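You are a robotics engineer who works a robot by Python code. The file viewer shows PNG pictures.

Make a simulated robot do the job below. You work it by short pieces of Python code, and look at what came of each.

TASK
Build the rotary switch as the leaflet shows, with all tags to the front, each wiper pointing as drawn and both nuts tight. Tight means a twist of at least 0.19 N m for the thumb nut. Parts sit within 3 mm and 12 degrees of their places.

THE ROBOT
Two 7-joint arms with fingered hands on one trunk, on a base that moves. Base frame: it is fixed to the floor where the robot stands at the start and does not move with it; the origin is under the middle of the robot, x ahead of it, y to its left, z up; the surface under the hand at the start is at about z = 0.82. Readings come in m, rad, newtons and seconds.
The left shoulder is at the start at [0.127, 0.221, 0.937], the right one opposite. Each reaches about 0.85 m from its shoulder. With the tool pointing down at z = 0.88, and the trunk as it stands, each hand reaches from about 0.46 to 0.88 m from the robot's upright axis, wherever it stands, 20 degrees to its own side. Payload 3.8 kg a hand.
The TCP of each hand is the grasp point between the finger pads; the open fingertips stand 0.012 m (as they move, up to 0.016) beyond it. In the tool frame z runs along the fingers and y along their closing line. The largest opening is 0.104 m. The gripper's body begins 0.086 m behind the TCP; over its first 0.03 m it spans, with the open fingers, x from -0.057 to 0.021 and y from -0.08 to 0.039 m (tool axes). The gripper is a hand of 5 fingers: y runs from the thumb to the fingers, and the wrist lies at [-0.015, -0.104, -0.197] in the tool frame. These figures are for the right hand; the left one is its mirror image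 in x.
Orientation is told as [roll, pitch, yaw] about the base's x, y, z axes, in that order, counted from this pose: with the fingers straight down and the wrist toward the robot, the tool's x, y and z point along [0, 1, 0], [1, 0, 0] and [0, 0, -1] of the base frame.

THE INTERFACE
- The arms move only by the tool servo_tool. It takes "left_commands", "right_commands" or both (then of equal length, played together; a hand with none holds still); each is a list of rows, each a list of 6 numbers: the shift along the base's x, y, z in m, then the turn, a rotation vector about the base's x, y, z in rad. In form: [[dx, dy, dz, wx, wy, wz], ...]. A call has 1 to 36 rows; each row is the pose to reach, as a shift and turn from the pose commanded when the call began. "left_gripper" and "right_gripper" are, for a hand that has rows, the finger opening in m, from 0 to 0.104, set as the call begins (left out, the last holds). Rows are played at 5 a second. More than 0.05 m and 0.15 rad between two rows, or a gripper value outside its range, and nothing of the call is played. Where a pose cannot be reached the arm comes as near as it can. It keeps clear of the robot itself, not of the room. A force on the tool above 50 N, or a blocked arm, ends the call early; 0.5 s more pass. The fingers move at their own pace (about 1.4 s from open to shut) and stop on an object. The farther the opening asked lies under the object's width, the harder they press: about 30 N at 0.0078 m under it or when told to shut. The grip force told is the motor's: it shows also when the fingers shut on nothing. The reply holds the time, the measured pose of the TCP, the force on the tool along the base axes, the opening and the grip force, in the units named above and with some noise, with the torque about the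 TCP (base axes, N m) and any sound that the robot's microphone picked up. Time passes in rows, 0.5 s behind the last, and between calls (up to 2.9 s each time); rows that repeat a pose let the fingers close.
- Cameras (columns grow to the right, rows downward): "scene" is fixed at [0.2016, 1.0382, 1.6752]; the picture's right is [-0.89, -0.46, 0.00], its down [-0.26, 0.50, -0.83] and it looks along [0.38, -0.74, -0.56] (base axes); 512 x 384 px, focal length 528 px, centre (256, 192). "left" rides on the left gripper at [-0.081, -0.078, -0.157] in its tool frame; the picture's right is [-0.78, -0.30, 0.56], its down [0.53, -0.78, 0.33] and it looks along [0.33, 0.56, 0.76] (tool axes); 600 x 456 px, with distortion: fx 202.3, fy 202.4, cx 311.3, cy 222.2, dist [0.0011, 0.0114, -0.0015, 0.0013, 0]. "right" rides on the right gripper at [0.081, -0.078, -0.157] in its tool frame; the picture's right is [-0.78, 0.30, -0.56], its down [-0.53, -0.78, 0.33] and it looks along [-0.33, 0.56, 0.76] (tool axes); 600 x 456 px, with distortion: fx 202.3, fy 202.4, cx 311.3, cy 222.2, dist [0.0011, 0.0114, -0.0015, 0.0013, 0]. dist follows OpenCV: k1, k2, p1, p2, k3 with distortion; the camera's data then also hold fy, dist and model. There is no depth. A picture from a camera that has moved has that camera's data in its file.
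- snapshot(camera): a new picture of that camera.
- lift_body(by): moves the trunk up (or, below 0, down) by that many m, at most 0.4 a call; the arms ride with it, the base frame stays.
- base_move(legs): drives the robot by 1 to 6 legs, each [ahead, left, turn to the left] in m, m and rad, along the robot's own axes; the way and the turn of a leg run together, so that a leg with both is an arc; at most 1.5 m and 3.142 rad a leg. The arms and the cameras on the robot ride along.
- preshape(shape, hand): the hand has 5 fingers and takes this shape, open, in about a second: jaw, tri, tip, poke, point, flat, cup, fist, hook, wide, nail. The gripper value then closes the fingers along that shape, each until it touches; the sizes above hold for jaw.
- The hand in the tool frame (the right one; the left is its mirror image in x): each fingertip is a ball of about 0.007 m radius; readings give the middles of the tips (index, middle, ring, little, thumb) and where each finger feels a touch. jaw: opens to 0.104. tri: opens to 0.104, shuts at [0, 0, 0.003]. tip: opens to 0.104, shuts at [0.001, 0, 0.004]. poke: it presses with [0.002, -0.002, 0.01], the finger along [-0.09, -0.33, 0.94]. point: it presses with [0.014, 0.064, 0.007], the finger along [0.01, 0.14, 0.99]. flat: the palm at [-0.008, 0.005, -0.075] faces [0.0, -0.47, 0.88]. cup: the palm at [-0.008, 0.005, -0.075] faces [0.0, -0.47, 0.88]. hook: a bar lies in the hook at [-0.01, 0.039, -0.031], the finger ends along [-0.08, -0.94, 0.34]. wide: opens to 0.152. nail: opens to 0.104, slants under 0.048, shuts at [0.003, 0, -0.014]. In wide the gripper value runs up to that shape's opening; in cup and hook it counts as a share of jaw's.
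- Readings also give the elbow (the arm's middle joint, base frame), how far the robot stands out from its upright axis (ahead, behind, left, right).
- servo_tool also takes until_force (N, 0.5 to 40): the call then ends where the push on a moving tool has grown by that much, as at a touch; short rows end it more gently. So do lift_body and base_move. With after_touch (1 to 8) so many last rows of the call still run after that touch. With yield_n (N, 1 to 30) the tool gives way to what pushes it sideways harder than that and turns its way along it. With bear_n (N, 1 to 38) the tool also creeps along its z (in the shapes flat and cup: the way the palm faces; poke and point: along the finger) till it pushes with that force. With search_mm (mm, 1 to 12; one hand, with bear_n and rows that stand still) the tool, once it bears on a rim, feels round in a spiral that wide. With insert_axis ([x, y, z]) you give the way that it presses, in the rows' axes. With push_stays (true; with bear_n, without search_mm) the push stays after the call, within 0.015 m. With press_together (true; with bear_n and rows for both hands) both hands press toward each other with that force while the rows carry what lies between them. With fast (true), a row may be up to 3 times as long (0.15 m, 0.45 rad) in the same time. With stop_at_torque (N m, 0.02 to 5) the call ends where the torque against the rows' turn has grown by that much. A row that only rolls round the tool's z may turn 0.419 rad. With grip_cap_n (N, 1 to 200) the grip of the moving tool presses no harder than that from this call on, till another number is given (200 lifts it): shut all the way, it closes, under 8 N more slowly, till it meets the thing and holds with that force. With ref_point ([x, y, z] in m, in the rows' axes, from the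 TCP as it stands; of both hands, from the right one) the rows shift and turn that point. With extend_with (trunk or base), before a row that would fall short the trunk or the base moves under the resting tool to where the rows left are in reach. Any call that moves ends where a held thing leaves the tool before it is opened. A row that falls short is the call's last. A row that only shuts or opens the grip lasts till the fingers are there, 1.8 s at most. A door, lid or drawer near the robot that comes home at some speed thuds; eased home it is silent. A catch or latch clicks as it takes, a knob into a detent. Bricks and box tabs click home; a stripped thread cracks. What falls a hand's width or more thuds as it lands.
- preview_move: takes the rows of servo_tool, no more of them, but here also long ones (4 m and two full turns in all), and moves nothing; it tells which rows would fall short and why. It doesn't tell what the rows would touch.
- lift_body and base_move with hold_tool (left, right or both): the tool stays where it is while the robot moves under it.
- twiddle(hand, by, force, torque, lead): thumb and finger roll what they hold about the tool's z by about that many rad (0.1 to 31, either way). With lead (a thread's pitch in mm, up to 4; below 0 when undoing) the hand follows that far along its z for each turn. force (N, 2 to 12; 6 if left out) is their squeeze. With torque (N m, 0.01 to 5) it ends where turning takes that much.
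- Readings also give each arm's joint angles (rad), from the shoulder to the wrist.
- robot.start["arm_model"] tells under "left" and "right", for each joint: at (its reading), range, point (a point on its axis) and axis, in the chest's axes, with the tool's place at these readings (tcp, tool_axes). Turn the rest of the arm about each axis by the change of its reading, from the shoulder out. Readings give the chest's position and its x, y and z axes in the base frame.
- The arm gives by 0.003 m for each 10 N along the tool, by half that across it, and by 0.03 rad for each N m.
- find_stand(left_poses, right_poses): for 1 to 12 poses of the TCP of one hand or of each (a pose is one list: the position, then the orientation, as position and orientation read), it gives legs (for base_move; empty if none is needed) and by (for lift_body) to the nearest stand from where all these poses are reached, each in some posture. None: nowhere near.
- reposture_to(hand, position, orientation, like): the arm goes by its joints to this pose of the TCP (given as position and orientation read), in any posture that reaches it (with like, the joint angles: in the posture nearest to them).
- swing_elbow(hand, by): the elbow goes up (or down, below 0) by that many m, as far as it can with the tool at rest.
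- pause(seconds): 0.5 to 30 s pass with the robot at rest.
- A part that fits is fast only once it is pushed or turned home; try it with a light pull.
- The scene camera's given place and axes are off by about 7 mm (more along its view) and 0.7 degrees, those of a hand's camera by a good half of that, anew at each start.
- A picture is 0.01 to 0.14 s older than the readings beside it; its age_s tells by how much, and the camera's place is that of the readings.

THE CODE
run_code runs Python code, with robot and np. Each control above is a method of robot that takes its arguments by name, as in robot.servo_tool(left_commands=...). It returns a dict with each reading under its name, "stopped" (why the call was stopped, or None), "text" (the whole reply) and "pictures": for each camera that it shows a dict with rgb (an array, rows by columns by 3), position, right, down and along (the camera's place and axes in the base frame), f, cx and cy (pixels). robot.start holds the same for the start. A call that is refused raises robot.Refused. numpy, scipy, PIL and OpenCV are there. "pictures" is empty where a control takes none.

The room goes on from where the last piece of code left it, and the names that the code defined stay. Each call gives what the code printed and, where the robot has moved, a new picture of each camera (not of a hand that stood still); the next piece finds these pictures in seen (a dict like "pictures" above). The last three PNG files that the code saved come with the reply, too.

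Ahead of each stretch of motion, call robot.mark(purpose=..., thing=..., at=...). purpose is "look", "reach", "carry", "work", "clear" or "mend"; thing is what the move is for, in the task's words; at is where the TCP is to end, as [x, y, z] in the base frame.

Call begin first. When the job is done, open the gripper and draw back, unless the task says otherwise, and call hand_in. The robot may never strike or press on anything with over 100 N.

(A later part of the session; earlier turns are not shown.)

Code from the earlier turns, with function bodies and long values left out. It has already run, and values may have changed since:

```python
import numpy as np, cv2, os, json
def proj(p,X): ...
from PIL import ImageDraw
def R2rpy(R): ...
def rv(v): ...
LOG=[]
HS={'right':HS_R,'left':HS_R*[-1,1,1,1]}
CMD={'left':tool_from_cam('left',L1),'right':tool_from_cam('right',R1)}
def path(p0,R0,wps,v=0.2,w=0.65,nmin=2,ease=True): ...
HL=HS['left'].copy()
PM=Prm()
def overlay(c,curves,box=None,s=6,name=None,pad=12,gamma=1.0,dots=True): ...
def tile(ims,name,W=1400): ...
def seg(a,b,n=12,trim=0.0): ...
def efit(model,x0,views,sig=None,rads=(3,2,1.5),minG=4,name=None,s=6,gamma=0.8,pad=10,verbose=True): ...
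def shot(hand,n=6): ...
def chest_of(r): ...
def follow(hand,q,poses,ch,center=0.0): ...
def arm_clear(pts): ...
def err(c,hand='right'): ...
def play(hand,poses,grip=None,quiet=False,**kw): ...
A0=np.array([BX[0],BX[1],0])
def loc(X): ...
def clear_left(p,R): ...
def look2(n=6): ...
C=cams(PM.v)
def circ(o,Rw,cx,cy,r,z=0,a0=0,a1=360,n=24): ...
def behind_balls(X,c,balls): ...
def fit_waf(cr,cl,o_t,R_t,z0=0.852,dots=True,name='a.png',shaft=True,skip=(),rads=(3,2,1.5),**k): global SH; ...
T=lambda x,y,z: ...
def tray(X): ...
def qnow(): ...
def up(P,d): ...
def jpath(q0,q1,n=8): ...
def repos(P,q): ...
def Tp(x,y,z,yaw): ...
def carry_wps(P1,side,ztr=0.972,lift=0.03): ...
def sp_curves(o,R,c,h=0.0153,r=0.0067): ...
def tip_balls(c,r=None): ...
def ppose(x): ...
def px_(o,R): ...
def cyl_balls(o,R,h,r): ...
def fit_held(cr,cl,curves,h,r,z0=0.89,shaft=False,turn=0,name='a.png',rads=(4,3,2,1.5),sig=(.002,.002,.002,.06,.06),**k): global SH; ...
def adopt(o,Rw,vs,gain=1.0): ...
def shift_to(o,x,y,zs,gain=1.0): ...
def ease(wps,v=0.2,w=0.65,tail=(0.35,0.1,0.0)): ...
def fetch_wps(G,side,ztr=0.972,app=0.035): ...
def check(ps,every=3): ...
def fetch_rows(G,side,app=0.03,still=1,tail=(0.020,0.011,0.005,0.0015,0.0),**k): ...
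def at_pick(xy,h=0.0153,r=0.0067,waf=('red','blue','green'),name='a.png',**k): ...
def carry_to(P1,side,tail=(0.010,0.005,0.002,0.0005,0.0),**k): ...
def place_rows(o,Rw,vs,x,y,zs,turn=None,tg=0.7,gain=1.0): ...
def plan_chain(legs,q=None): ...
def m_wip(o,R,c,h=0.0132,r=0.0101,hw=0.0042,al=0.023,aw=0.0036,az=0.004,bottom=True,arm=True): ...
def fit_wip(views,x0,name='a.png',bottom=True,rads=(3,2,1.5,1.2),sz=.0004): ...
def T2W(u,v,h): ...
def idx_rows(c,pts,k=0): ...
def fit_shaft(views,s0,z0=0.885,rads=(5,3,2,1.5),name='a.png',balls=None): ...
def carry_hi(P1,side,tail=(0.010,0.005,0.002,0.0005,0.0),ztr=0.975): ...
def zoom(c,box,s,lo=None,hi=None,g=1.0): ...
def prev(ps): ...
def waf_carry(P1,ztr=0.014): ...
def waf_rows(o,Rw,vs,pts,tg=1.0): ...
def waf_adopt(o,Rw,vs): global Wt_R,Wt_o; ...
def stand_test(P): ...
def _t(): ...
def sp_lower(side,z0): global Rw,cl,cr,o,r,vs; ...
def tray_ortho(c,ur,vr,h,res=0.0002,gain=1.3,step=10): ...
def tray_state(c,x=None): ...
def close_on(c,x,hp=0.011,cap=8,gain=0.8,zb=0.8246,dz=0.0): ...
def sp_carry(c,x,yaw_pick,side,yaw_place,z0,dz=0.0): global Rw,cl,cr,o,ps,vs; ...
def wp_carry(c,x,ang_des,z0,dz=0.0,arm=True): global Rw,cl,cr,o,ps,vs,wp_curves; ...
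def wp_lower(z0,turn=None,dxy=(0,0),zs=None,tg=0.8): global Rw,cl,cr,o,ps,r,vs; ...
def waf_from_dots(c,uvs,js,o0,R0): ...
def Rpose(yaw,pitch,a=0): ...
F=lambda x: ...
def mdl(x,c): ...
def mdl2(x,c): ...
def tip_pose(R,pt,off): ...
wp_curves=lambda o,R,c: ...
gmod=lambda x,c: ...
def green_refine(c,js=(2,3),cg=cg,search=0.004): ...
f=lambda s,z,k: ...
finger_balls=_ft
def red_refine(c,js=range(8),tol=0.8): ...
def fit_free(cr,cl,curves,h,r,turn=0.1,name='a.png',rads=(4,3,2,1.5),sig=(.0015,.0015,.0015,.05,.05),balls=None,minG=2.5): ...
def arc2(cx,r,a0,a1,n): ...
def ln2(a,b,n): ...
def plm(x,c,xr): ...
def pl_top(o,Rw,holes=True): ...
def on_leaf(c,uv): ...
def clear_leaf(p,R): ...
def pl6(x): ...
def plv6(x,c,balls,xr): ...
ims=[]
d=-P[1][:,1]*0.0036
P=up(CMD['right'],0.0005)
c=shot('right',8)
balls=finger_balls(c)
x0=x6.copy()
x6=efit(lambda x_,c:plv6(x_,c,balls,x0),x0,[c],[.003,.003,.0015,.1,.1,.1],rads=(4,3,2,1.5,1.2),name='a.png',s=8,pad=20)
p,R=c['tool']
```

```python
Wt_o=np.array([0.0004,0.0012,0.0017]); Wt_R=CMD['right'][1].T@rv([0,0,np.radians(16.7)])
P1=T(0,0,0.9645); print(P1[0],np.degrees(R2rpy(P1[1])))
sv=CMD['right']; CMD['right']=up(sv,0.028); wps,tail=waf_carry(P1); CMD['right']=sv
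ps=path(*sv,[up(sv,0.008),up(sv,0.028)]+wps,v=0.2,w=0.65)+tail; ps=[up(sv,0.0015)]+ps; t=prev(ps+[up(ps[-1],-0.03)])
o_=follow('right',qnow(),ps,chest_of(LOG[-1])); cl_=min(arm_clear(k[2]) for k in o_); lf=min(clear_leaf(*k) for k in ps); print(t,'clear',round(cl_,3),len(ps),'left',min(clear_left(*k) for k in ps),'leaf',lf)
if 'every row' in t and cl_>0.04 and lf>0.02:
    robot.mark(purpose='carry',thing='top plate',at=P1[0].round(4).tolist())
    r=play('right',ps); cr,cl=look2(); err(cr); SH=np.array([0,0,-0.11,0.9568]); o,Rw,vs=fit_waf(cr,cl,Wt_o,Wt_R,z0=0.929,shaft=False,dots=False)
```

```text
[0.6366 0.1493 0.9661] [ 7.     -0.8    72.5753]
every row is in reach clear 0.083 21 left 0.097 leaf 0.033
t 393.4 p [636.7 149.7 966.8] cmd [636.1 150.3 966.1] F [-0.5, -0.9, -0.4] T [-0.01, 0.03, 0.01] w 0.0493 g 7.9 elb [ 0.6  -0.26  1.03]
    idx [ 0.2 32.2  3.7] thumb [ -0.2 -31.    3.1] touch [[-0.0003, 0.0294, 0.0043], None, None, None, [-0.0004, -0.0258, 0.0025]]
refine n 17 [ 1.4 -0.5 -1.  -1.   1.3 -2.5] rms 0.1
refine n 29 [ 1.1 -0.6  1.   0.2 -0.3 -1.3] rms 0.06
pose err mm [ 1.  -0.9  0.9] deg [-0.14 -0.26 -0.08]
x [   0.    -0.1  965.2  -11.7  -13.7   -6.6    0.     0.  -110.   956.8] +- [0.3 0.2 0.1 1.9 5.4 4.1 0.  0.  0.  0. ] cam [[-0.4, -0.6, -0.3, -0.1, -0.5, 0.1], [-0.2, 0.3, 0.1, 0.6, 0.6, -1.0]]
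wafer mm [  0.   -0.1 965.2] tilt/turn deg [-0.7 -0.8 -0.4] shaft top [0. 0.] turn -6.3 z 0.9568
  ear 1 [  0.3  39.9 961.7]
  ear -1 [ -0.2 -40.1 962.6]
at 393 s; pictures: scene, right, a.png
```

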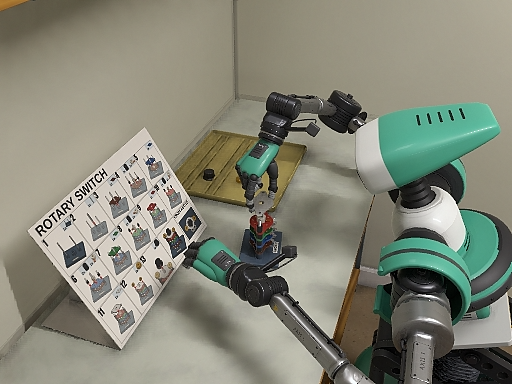

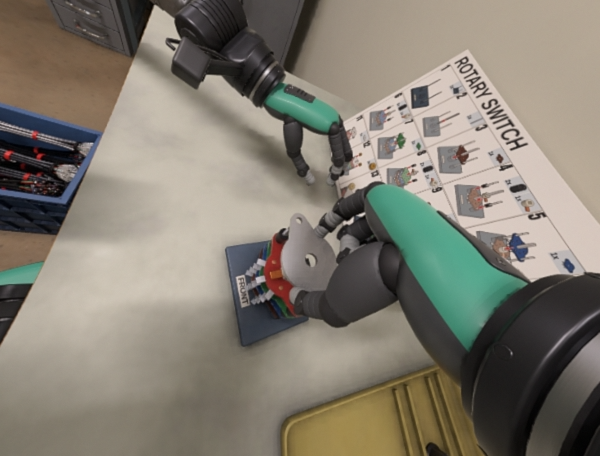

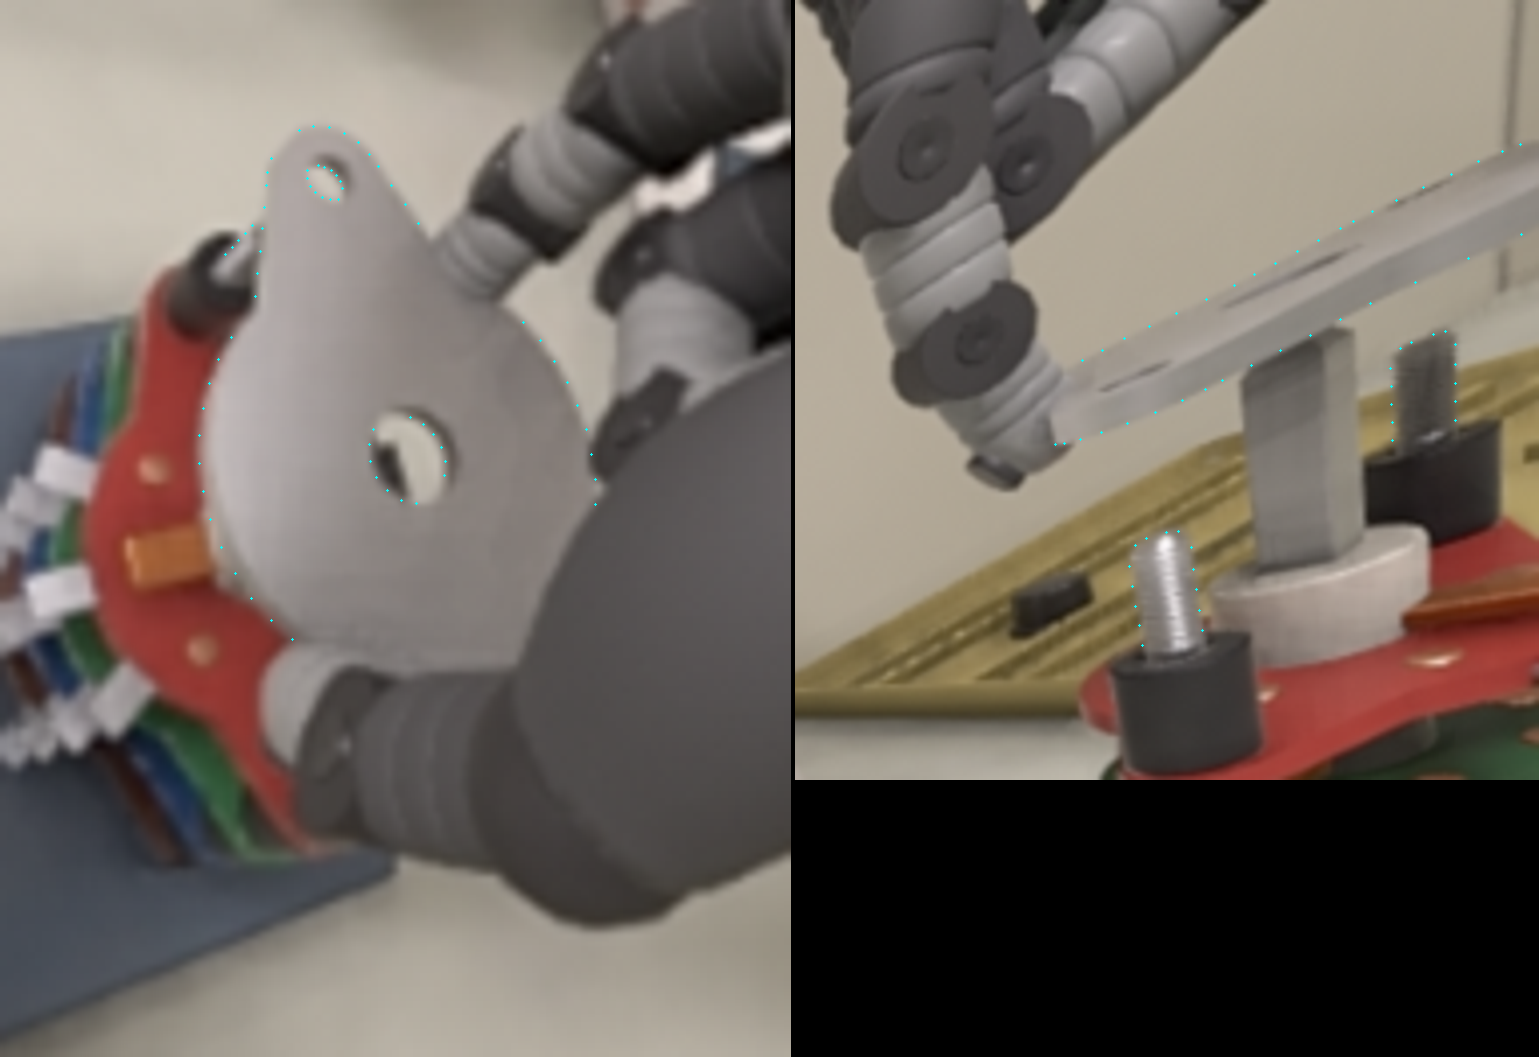

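```python
waf_adopt(o,Rw,vs)
ps=waf_rows(o,Rw,vs,[(0,0,z) for z in (0.9635,0.961,0.958,0.955,0.9525,0.951,0.9505)],tg=0.7)
robot.mark(purpose='carry',thing='top plate',at=ps[-1][0].round(4).tolist())
r=play('right',ps,until_force=2.0)
cr,cl=look2(); o,Rw,vs=fit_waf(cr,cl,Wt_o,Wt_R,z0=0.929,shaft=False,dots=False)
```

```text
t 395.1 p [634.5 151.2 951.3] cmd [636.1 150.4 951.5] F [0.0, 0.1, -1.8] T [0.01, 0.01, -0.03] w 0.0489 g 8.3 elb [ 0.6  -0.26  1.01]
    idx [ 0.2 32.2  3.7] thumb [  0.9 -32.1   2.5] touch [[0.0007, 0.0284, 0.0041], None, None, None, [0.0013, -0.0262, 0.0022]]
refine n 17 [ 0.8 -1.1 -0.2  0.1  0.3 -1.6] rms 0.09
refine n 29 [ 1.2 -0.6  0.8  0.2 -0.2 -1.3] rms 0.07
x [  -0.8    1.9  949.6    8.3    3.2  -12.4    0.     0.  -110.   956.8] +- [0.3 0.5 0.5 2.2 4.8 4.  0.  0.  0.  0. ] cam [[-0.4, -0.3, -0.2, -0.1, -0.4, 0.2], [-0.1, 0.2, 0.2, 0.1, 0.4, -0.6]]
wafer mm [ -0.8   1.9 949.6] tilt/turn deg [ 0.5  0.2 -0.7] shaft top [0. 0.] turn -6.3 z 0.9568
  ear 1 [ -0.3  41.9 946.9]
  ear -1 [ -1.3 -38.1 946.3]
at 395 s; pictures: scene, right, a.png
```

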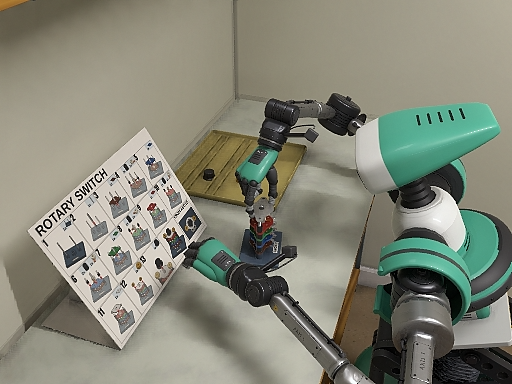

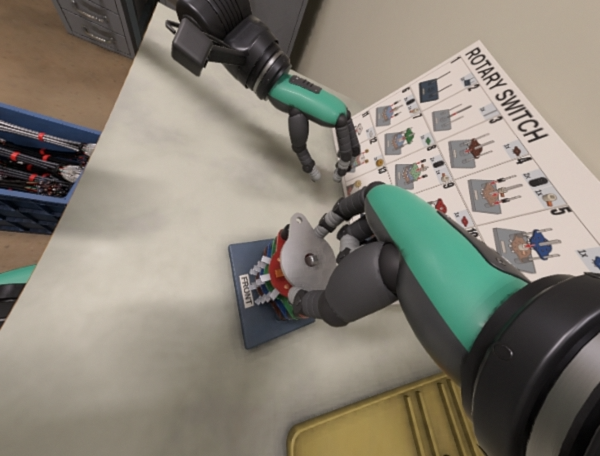

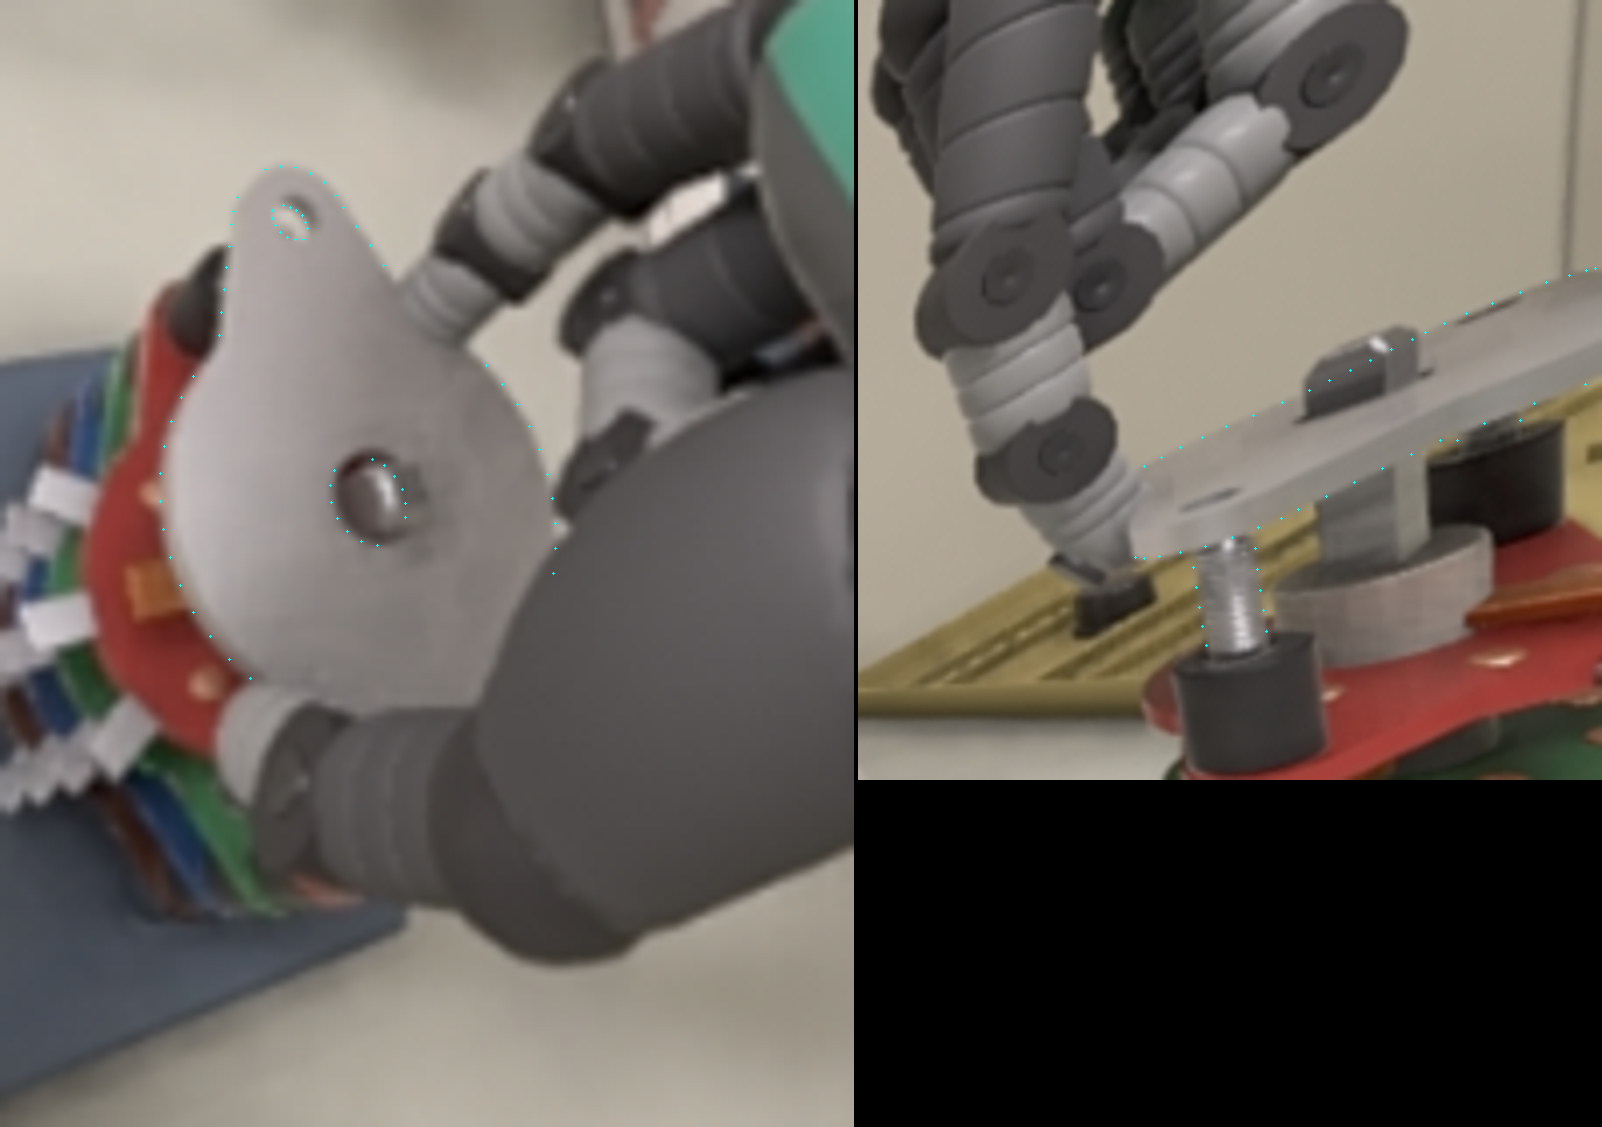

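```python
waf_adopt(o,Rw,vs)
ps=waf_rows(o,Rw,vs,[(-0.4,1.0,0.9497),(-0.15,0.45,0.9494)]+[(-0.15,0.45,z) for z in (0.9485,0.9472,0.9458,0.944,0.941,0.938,0.935)],tg=0.5)
robot.mark(purpose='carry',thing='top plate',at=ps[-1][0].round(4).tolist())
r=play('right',ps,until_force=2.0)
cr,cl=look2(); o,Rw,vs=fit_waf(cr,cl,Wt_o,Wt_R,z0=0.936,shaft=False,dots=False)
```

```text
t 397.3 p [638.  150.8 938.9] cmd [637.2 149.3 936.9] F [-1.7, -0.3, 0.0] T [-0.01, 0.03, -0.02] w 0.0489 g 7.6 elb [ 0.6  -0.27  1.01]
    idx [ 0.2 32.2  3.7] thumb [  0.9 -32.1   2.5] touch [[-0.0001, 0.0289, 0.0037], None, None, None, [0.0002, -0.0261, 0.0038]]
refine n 18 [ 0.8  0.4  0.7  0.6 -0.5 -1.2] rms 0.1
refine n 29 [ 1.1 -0.6  0.8  0.2 -0.2 -1.3] rms 0.07
x [  -0.4   -0.3  938.5    9.3  -14.2   25.2    0.     0.  -110.   956.8] +- [0.2 0.2 0.1 3.4 5.  4.6 0.  0.  0.  0. ] cam [[-0.3, -0.6, 0.5, 0.3, 0.1, 0.3], [-0.5, 0.6, 0.0, -0.6, -0.2, -1.2]]
wafer mm [ -0.4  -0.3 938.5] tilt/turn deg [ 0.5 -0.8  1.4] shaft top [0. 0.] turn -6.3 z 0.9568
  ear 1 [ -1.3  39.8 935.9]
  ear -1 [  0.7 -40.2 935.2]
at 397 s; pictures: scene, right, a.png
```

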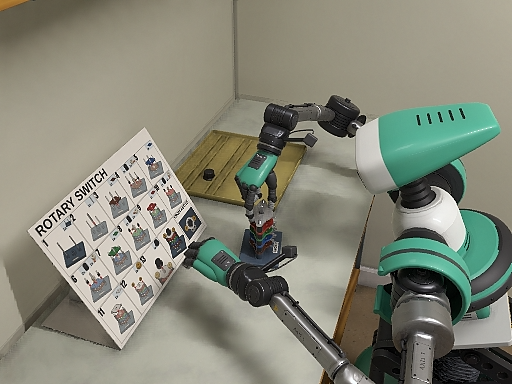

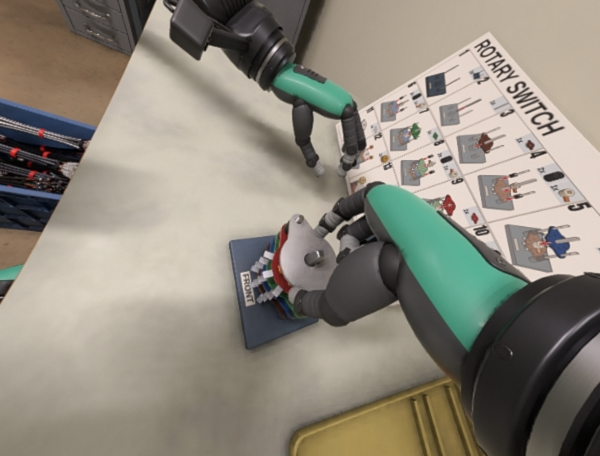

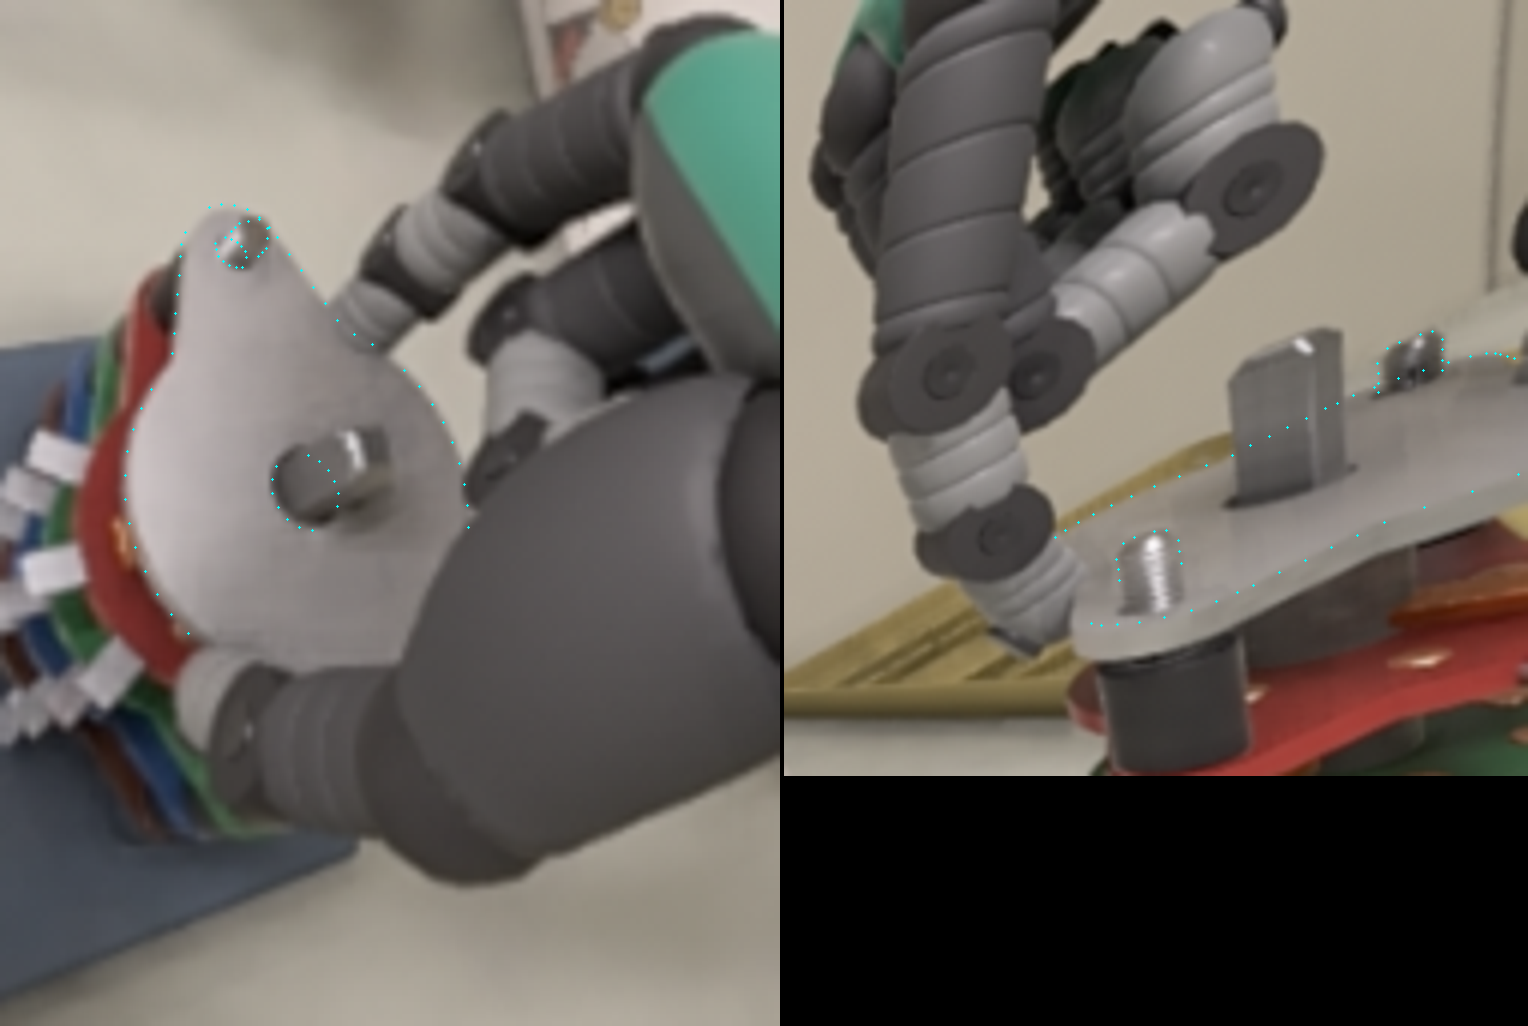

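```python
ims=[]
for nm,X in (('n1',T2W(113,137,6)),('n2',T2W(-22,103,6))):
    for k in C:
        if k[0]!='R': continue
        cc=C[k]; d=cc['position']-X
        if (X-cc['position'])@cc['along']<0.03: continue
        uv=proj(cc,X); dist=np.linalg.norm(d)
        if 20<uv[0]<580 and 20<uv[1]<436 and dist<0.3:
            print(nm,k,uv.round(0),dist.round(3),np.degrees(np.arctan2(d[2],np.hypot(*d[:2]))).round(0))
            pts=np.array([X+[a,b,0] for a in(-.02,.02) for b in(-.02,.02)]); q=proj(cc,pts); box=(int(q[:,0].min()),max(int(q[:,1].min()),0),int(q[:,0].max()),min(int(q[:,1].max()),456))
            I=zoom(cc,box,max(2,int(420/max(box[2]-box[0],box[3]-box[1]))),g=0.9); ImageDraw.Draw(I).text((3,3),nm+k,fill=(255,0,0)); ims.append(I)
tile(ims,'a.png',W=1800)
```

```text
n1 R3 [200. 122.] 0.293 51.0
n1 R18 [207. 334.] 0.172 79.0
n1 R12 [219. 135.] 0.262 34.0
n1 R20 [207. 339.] 0.17 79.0
n1 R22 [199. 347.] 0.16 79.0
n1 Rg [41. 35.] 0.128 58.0
Traceback (most recent call last):
  File "code252", line 12, in <module>
    I=zoom(cc,box,max(2,int(420/max(box[2]-box[0],box[3]-box[1]))),g=0.9); ImageDraw.Draw(I).text((3,3),nm+k,fill=(255,0,0)); ims.append(I)
  File "code129", line 3, in zoom
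    a=c['f32'][box[1]:box[3],box[0]:box[2]]; lo=a.min() if lo is None else lo; hi=a.max() if hi is None else hi
                                                ~~~~~^^
ValueError: zero-size array to reduction operation minimum which has no identity
at 397 s; pictures: none, as the robot has not moved
```

```python
def crop_at(cc,X,half=0.02,size=420,g=0.9,lab=''):
    pts=np.array([X+[a,b,z] for a in(-half,half) for b in(-half,half) for z in (-0.005,0.005)]); q=proj(cc,pts); box=(max(int(q[:,0].min()),0),max(int(q[:,1].min()),0),min(int(q[:,0].max()),600),min(int(q[:,1].max()),456))
    I=zoom(cc,box,max(2,int(size/max(box[2]-box[0],box[3]-box[1]))),g=g); ImageDraw.Draw(I).text((3,3),lab,fill=(255,0,0)); return I
ims=[]
for nm,X in (('n1',T2W(113,137,6)),('n2',T2W(-22,103,6))):
    for k in C:
        if k[0]!='R': continue
        cc=C[k]; d=cc['position']-X
        if (X-cc['position'])@cc['along']<0.03: continue
        uv=proj(cc,X); dist=np.linalg.norm(d)
        if 20<uv[0]<580 and 20<uv[1]<436 and dist<0.3:
            print(nm,k,uv.round(0),dist.round(3),np.degrees(np.arctan2(d[2],np.hypot(*d[:2]))).round(0)); ims.append(crop_at(cc,X,lab=nm+k))
tile(ims,'a.png',W=1800)
```

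```text
n1 R3 [200. 122.] 0.293 51.0
n1 R18 [207. 334.] 0.172 79.0
n1 R12 [219. 135.] 0.262 34.0
n1 R20 [207. 339.] 0.17 79.0
n1 R22 [199. 347.] 0.16 79.0
n1 Rg [41. 35.] 0.128 58.0
n1 Rr [335. 296.] 0.268 50.0
n1 Rd0 [192. 325.] 0.208 83.0
n1 Rd [195. 327.] 0.171 83.0
n1 Rd2 [200. 325.] 0.158 82.0
n1 Rp [387. 411.] 0.258 45.0
n2 R3 [272. 216.] 0.291 51.0
n2 R5 [265. 198.] 0.278 46.0
n2 R6 [305. 202.] 0.259 49.0
n2 R18 [266. 180.] 0.216 51.0
n2 R12 [294. 237.] 0.212 44.0
n2 R9 [305. 215.] 0.254 55.0
n2 R20 [267. 183.] 0.214 51.0
n2 R22 [361. 386.] 0.23 43.0
at 397 s; pictures: a.png
```

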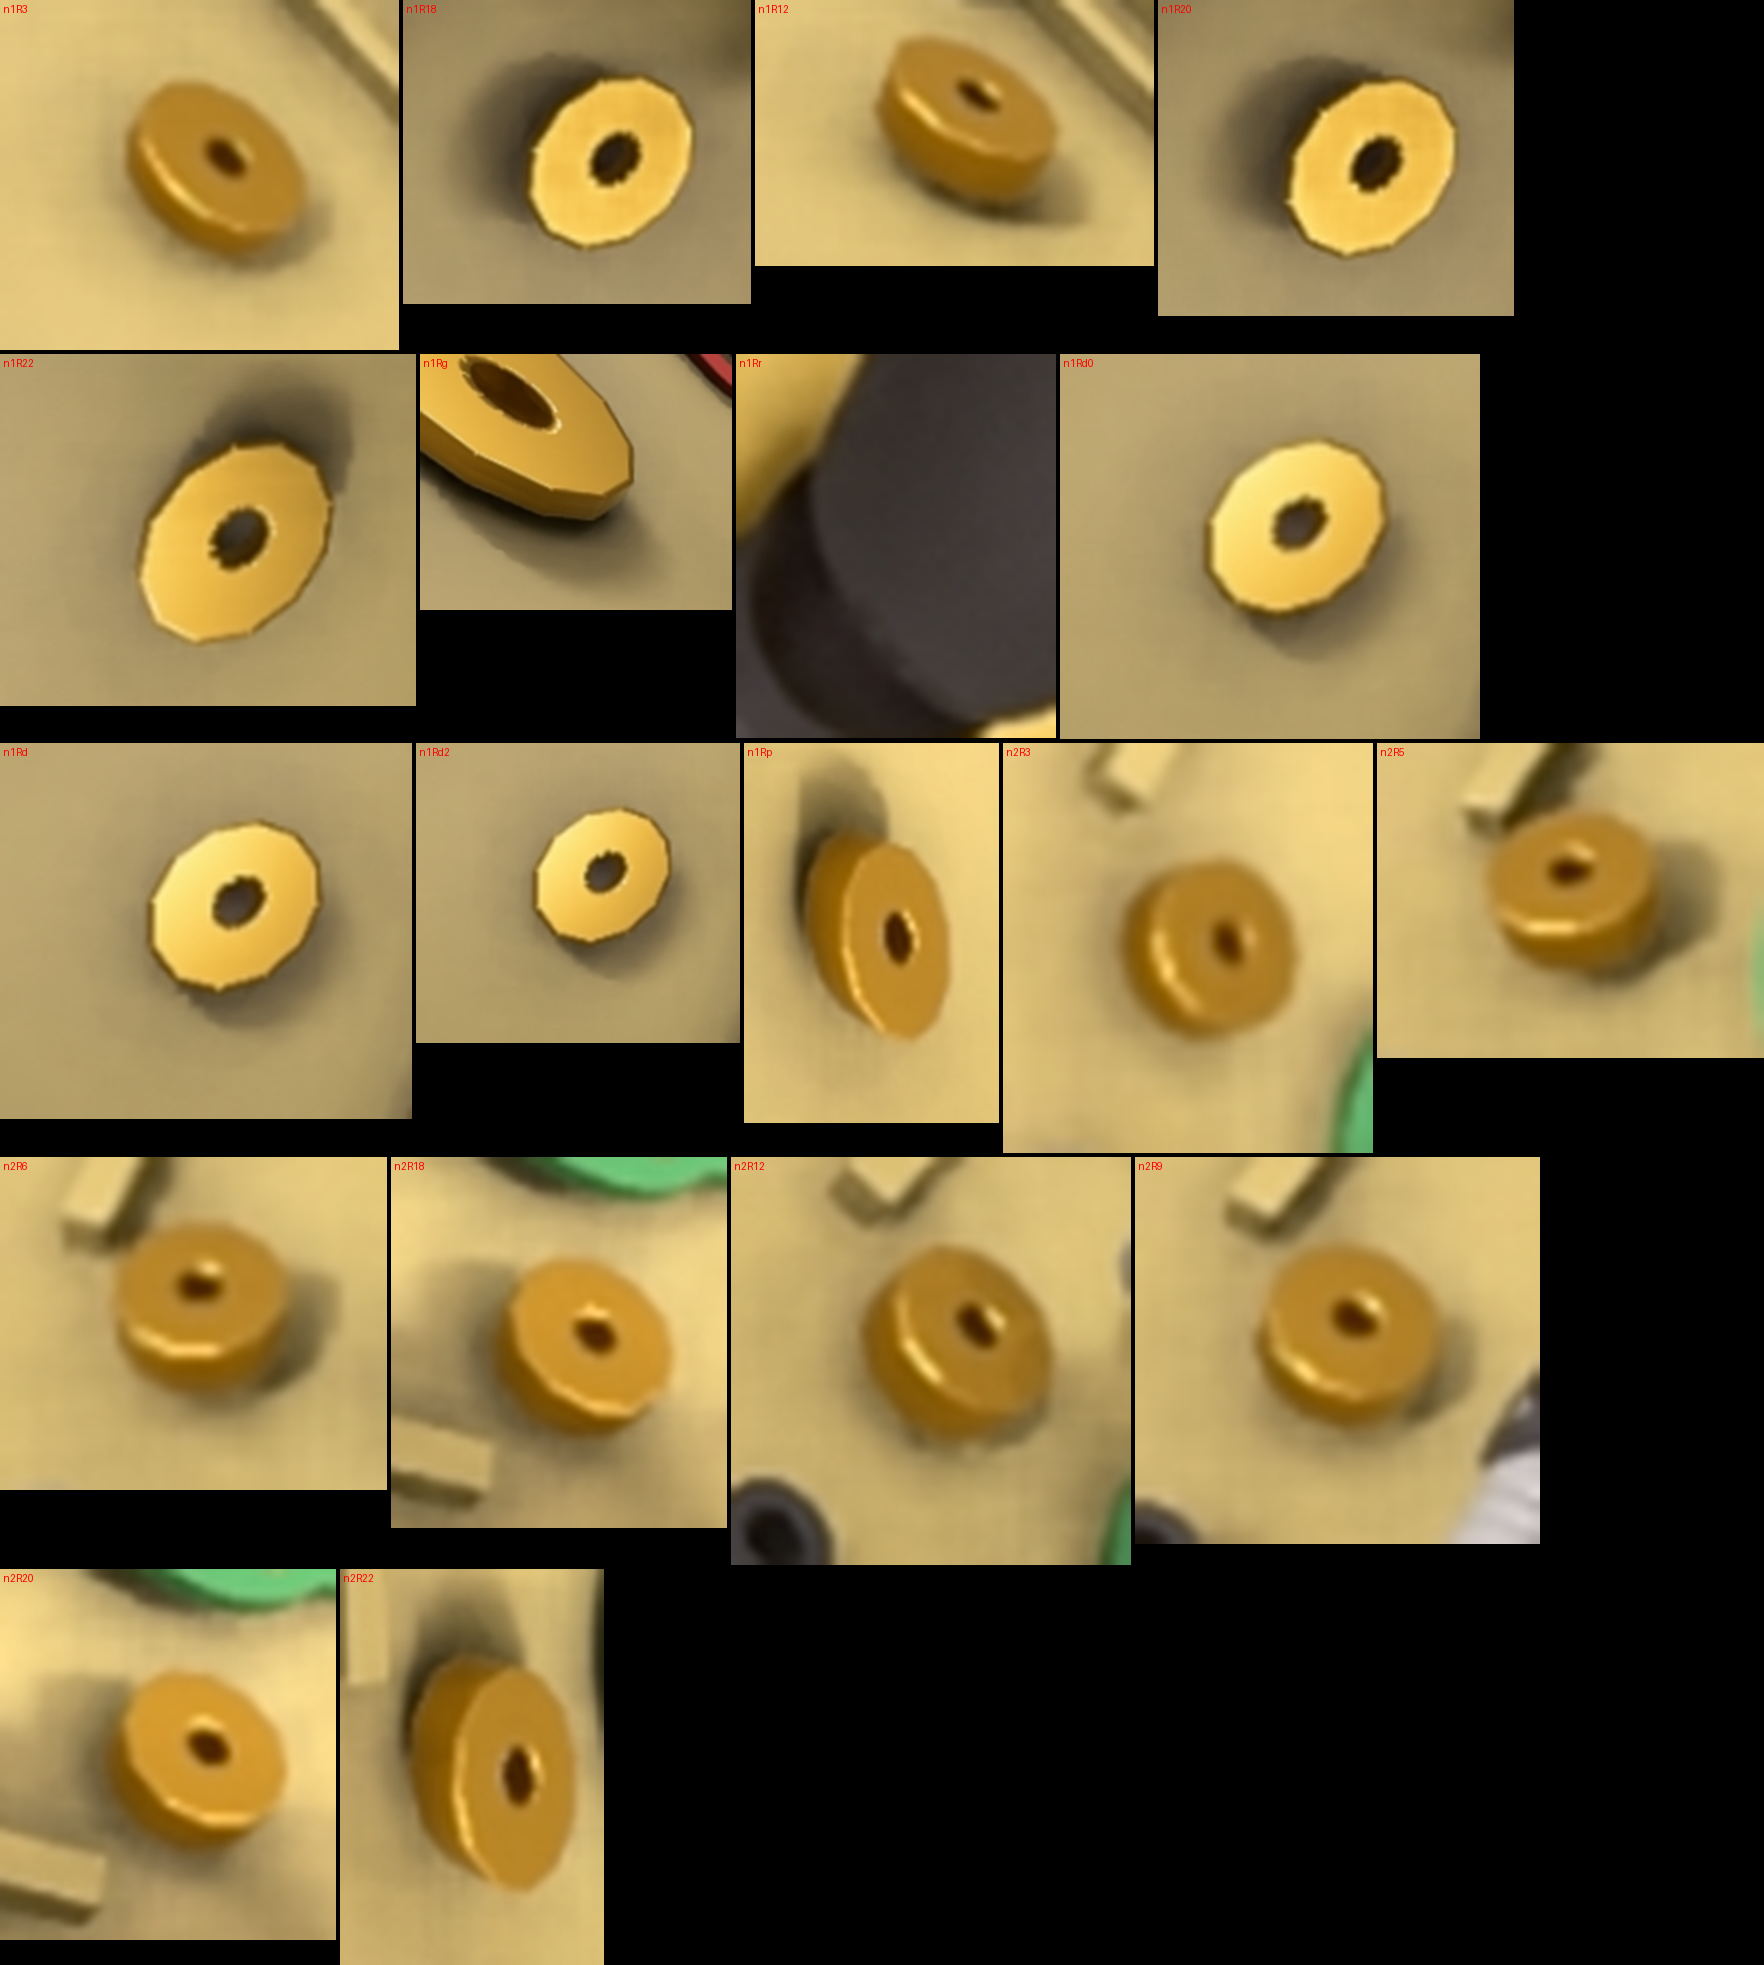

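```python
def m_nut(o,Rn,c,h,r,rh=0.0033,hb=0.0,near_top=None,bottom=True,hole=True):
    """o underside centre; r corner radius; corners at k*30 deg"""
    v=Rn.T@(c['position']-o); a=np.arange(13)*np.pi/6; V=np.c_[r*np.cos(a),r*np.sin(a)]; out=[]; P_=lambda xy,z:o+Rn@np.r_[xy,z]
    el=np.degrees(np.arctan2(v[2]-h,np.hypot(v[0],v[1]))); near_top=(el>12) if near_top is None else near_top; fs=[]
    for i in range(12):
        m=0.5*(V[i]+V[i+1]); n=m/np.linalg.norm(m); f=n@(v[:2]-m)/np.linalg.norm(v-np.r_[m,h]); fs.append(f)
        if f<0:
            out.append(seg(P_(V[i],h if v[2]>h else hb),P_(V[i+1],h if v[2]>h else hb),3,0.22))
        elif f>0.08:
            if near_top or v[2]<=h: out.append(seg(P_(V[i],h),P_(V[i+1],h),3,0.22))
            if bottom and v[2]>hb: out.append(seg(P_(V[i],hb),P_(V[i+1],hb),3,0.22))
    if el<60:
        for i in range(12):
            if fs[i-1]*fs[i]<0: out.append(seg(P_(V[i],hb),P_(V[i],h),4,0.2))
    if hole and el>35: out.append(circ(o,Rn,0,0,rh,h,0,330,12))
    return out
def nut_pose(x): return np.array(x[:3]),rv([0,0,x[3]])
def fit_nut(views,x0,sig,name='a.png',rads=(3,2,1.5,1.2),s=8,balls=None,**k):
    x=np.array(x0,float)
    for rad in rads:
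        xr=x.copy()
        def md(x_,c):
            A=m_nut(*nut_pose(xr),c,xr[4],xr[5],**k); o,Rn=nut_pose(xr); o2,R2=nut_pose(x_); out=[]
            for q in A:
                if balls is not None:
                    q=q[~behind_balls(q,c,balls)]
                    if len(q)<2: continue
                l=(q-o)@Rn; rr=np.hypot(l[:,0],l[:,1]); sc=np.where(rr>0.007,x_[5]/xr[5],1); out.append(o2+np.c_[l[:,0]*sc,l[:,1]*sc,l[:,2]*x_[4]/xr[4]]@R2.T)
            return out
        x=efit(md,np.r_[xr[:2],x0[2],xr[3:]],views,sig,rads=(rad,),verbose=False)
    print('nut',(x[:3]*1000).round(1),np.degrees(x[3]).round(1),'h,r',(x[4:]*1000).round(1),tray(x).round(1))
    ims=[overlay(c,m_nut(*nut_pose(x),c,x[4],x[5],**k),s=max(2,int(s*np.linalg.norm(c['position']-x[:3])/0.2)),pad=8,gamma=0.9) for c in views]
    if isinstance(name,list): name.extend(ims)
    elif name: tile(ims,name,W=1800)
    return x
best=None
for a0 in (0,10,20):
    x=fit_nut([C['R22'],C['R20']],np.r_[T2W(111,139,0)[:2],0.8246,np.radians(a0),0.010,0.012],[.004,.004,0,.2,0,.002],name=None,rads=(6,4,3,2,1.5))
ims=[]
XN1=fit_nut([C['R22'],C['R20'],C['R12'],C['R3']],x,[.003,.003,0,.2,.003,.002],name=ims)
XN2=fit_nut([C['R22'],C['R20'],C['R12'],C['R9']],np.r_[T2W(-22,103,0)[:2],XN1[2:]],[.004,.004,0,.2,.003,.002],name=ims,rads=(5,4,3,2,1.5))
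tile(ims,'a.png',W=1800)
```

```text
nut [824.8 -88.3 824.6] -2.4 h,r [10.  11.7] [114.1 135.5]
nut [824.6 -88.1 824.6] -2.1 h,r [10.  11.9] [114.4 135.4]
nut [824.3 -88.  824.6] 11.6 h,r [10.  12.1] [114.5 135.1]
nut [825.2 -88.2 824.6] 23.3 h,r [13.1 11.9] [114.2 135.9]
nut [ 811.1 -227.   824.6] 24.3 h,r [12.3 12.6] [-21.3 103. ]
at 397 s; pictures: a.png
```

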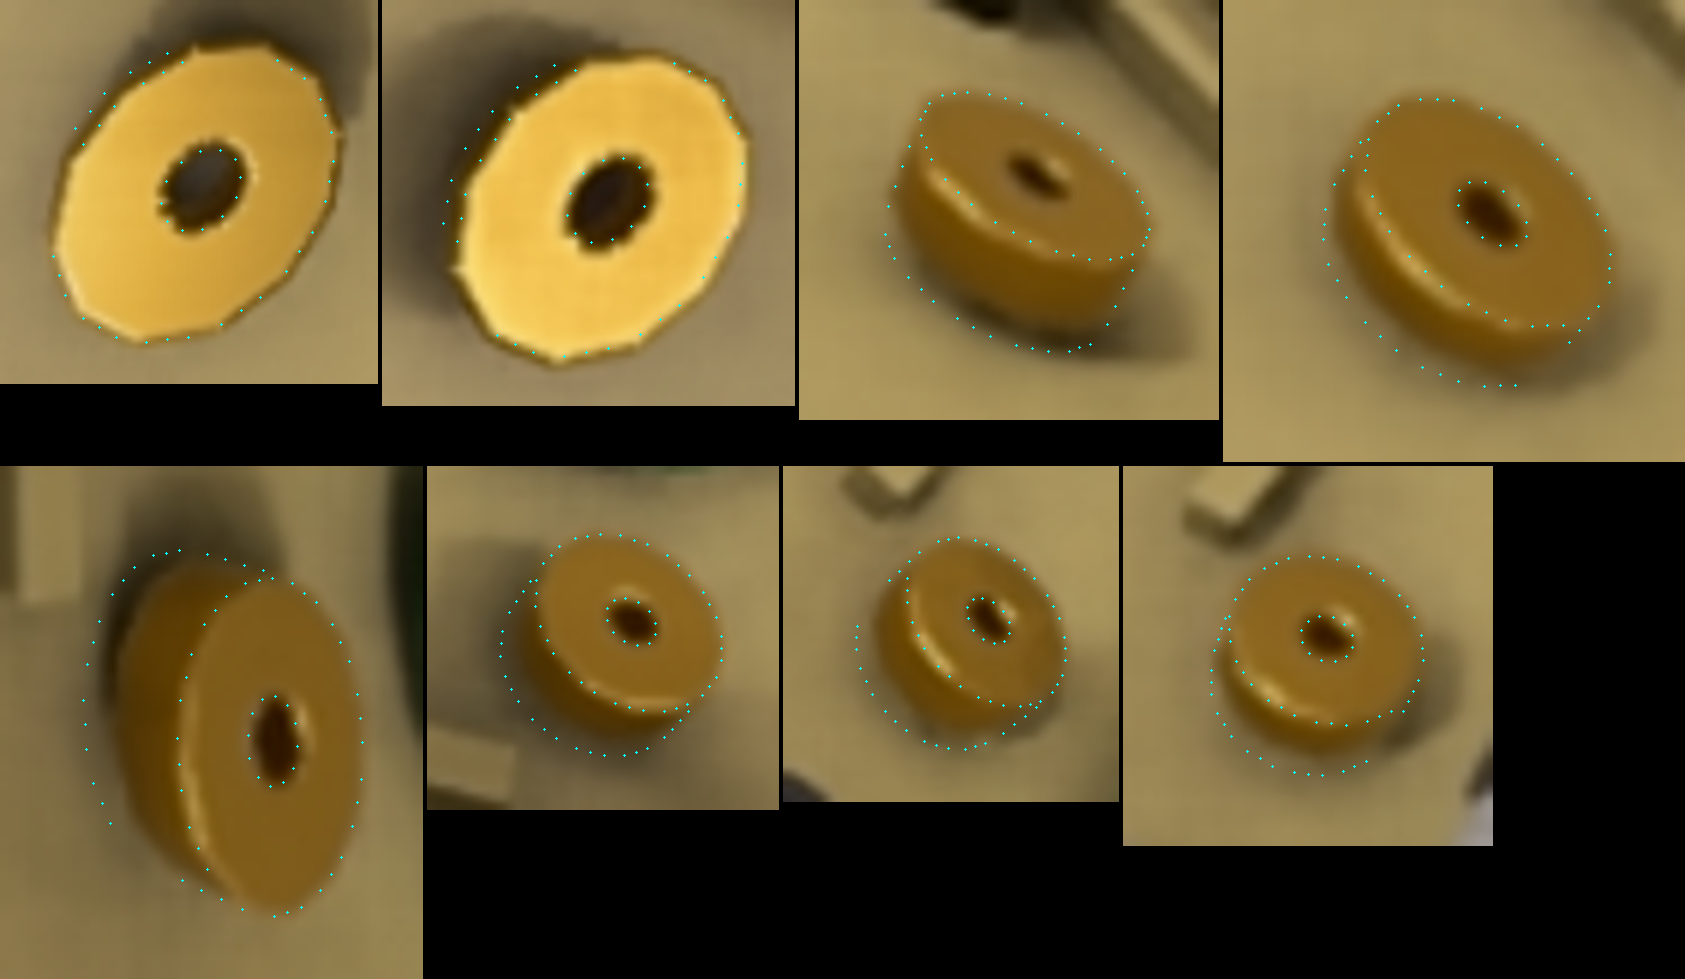

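```python
ims=[]
for hb in (0.003,0.004):
    for cc,XN in ((C['R12'],XN1),(C['Rp'],XN1),(C['Rg'],XN1),(C['R22'],XN2)):
        x=fit_nut([cc],np.r_[XN[:2],0.8246,XN[3],0.0125,0.0122],[.003,.003,0,.2,0,0],name=ims,hb=hb,s=7)
tile(ims,'a.png',W=1800)
print([k for k in PM.v if not k.startswith('lf') and not k.startswith('d_')][:80])
print(HL.shape,HS['right'].shape,A0,CMD['left'],cl['position'],loc(cl['position']))
```

```text
nut [825.2 -88.1 824.6] 24.5 h,r [12.5 12.2] [114.3 136. ]
nut [825.  -88.2 824.6] 27.4 h,r [12.5 12.2] [114.2 135.8]
nut [825.6 -88.4 824.6] 26.3 h,r [12.5 12.2] [113.9 136.3]
nut [ 811.3 -227.1  824.6] 20.9 h,r [12.5 12.2] [-21.5 103.1]
nut [825.  -88.2 824.6] 25.0 h,r [12.5 12.2] [114.2 135.8]
nut [825.1 -87.9 824.6] 24.2 h,r [12.5 12.2] [114.5 135.9]
nut [825.6 -88.4 824.6] 26.2 h,r [12.5 12.2] [113.9 136.3]
nut [ 811.2 -226.8  824.6] 22.6 h,r [12.5 12.2] [-21.2 103.1]
Traceback (most recent call last):
  File "code255", line 7, in <module>
    print([k for k in PM.v if not k.startswith('lf') and not k.startswith('d_')][:80])
                                  ^^^^^^^^^^^^
AttributeError: 'tuple' object has no attribute 'startswith'
at 397 s; pictures: a.png
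```

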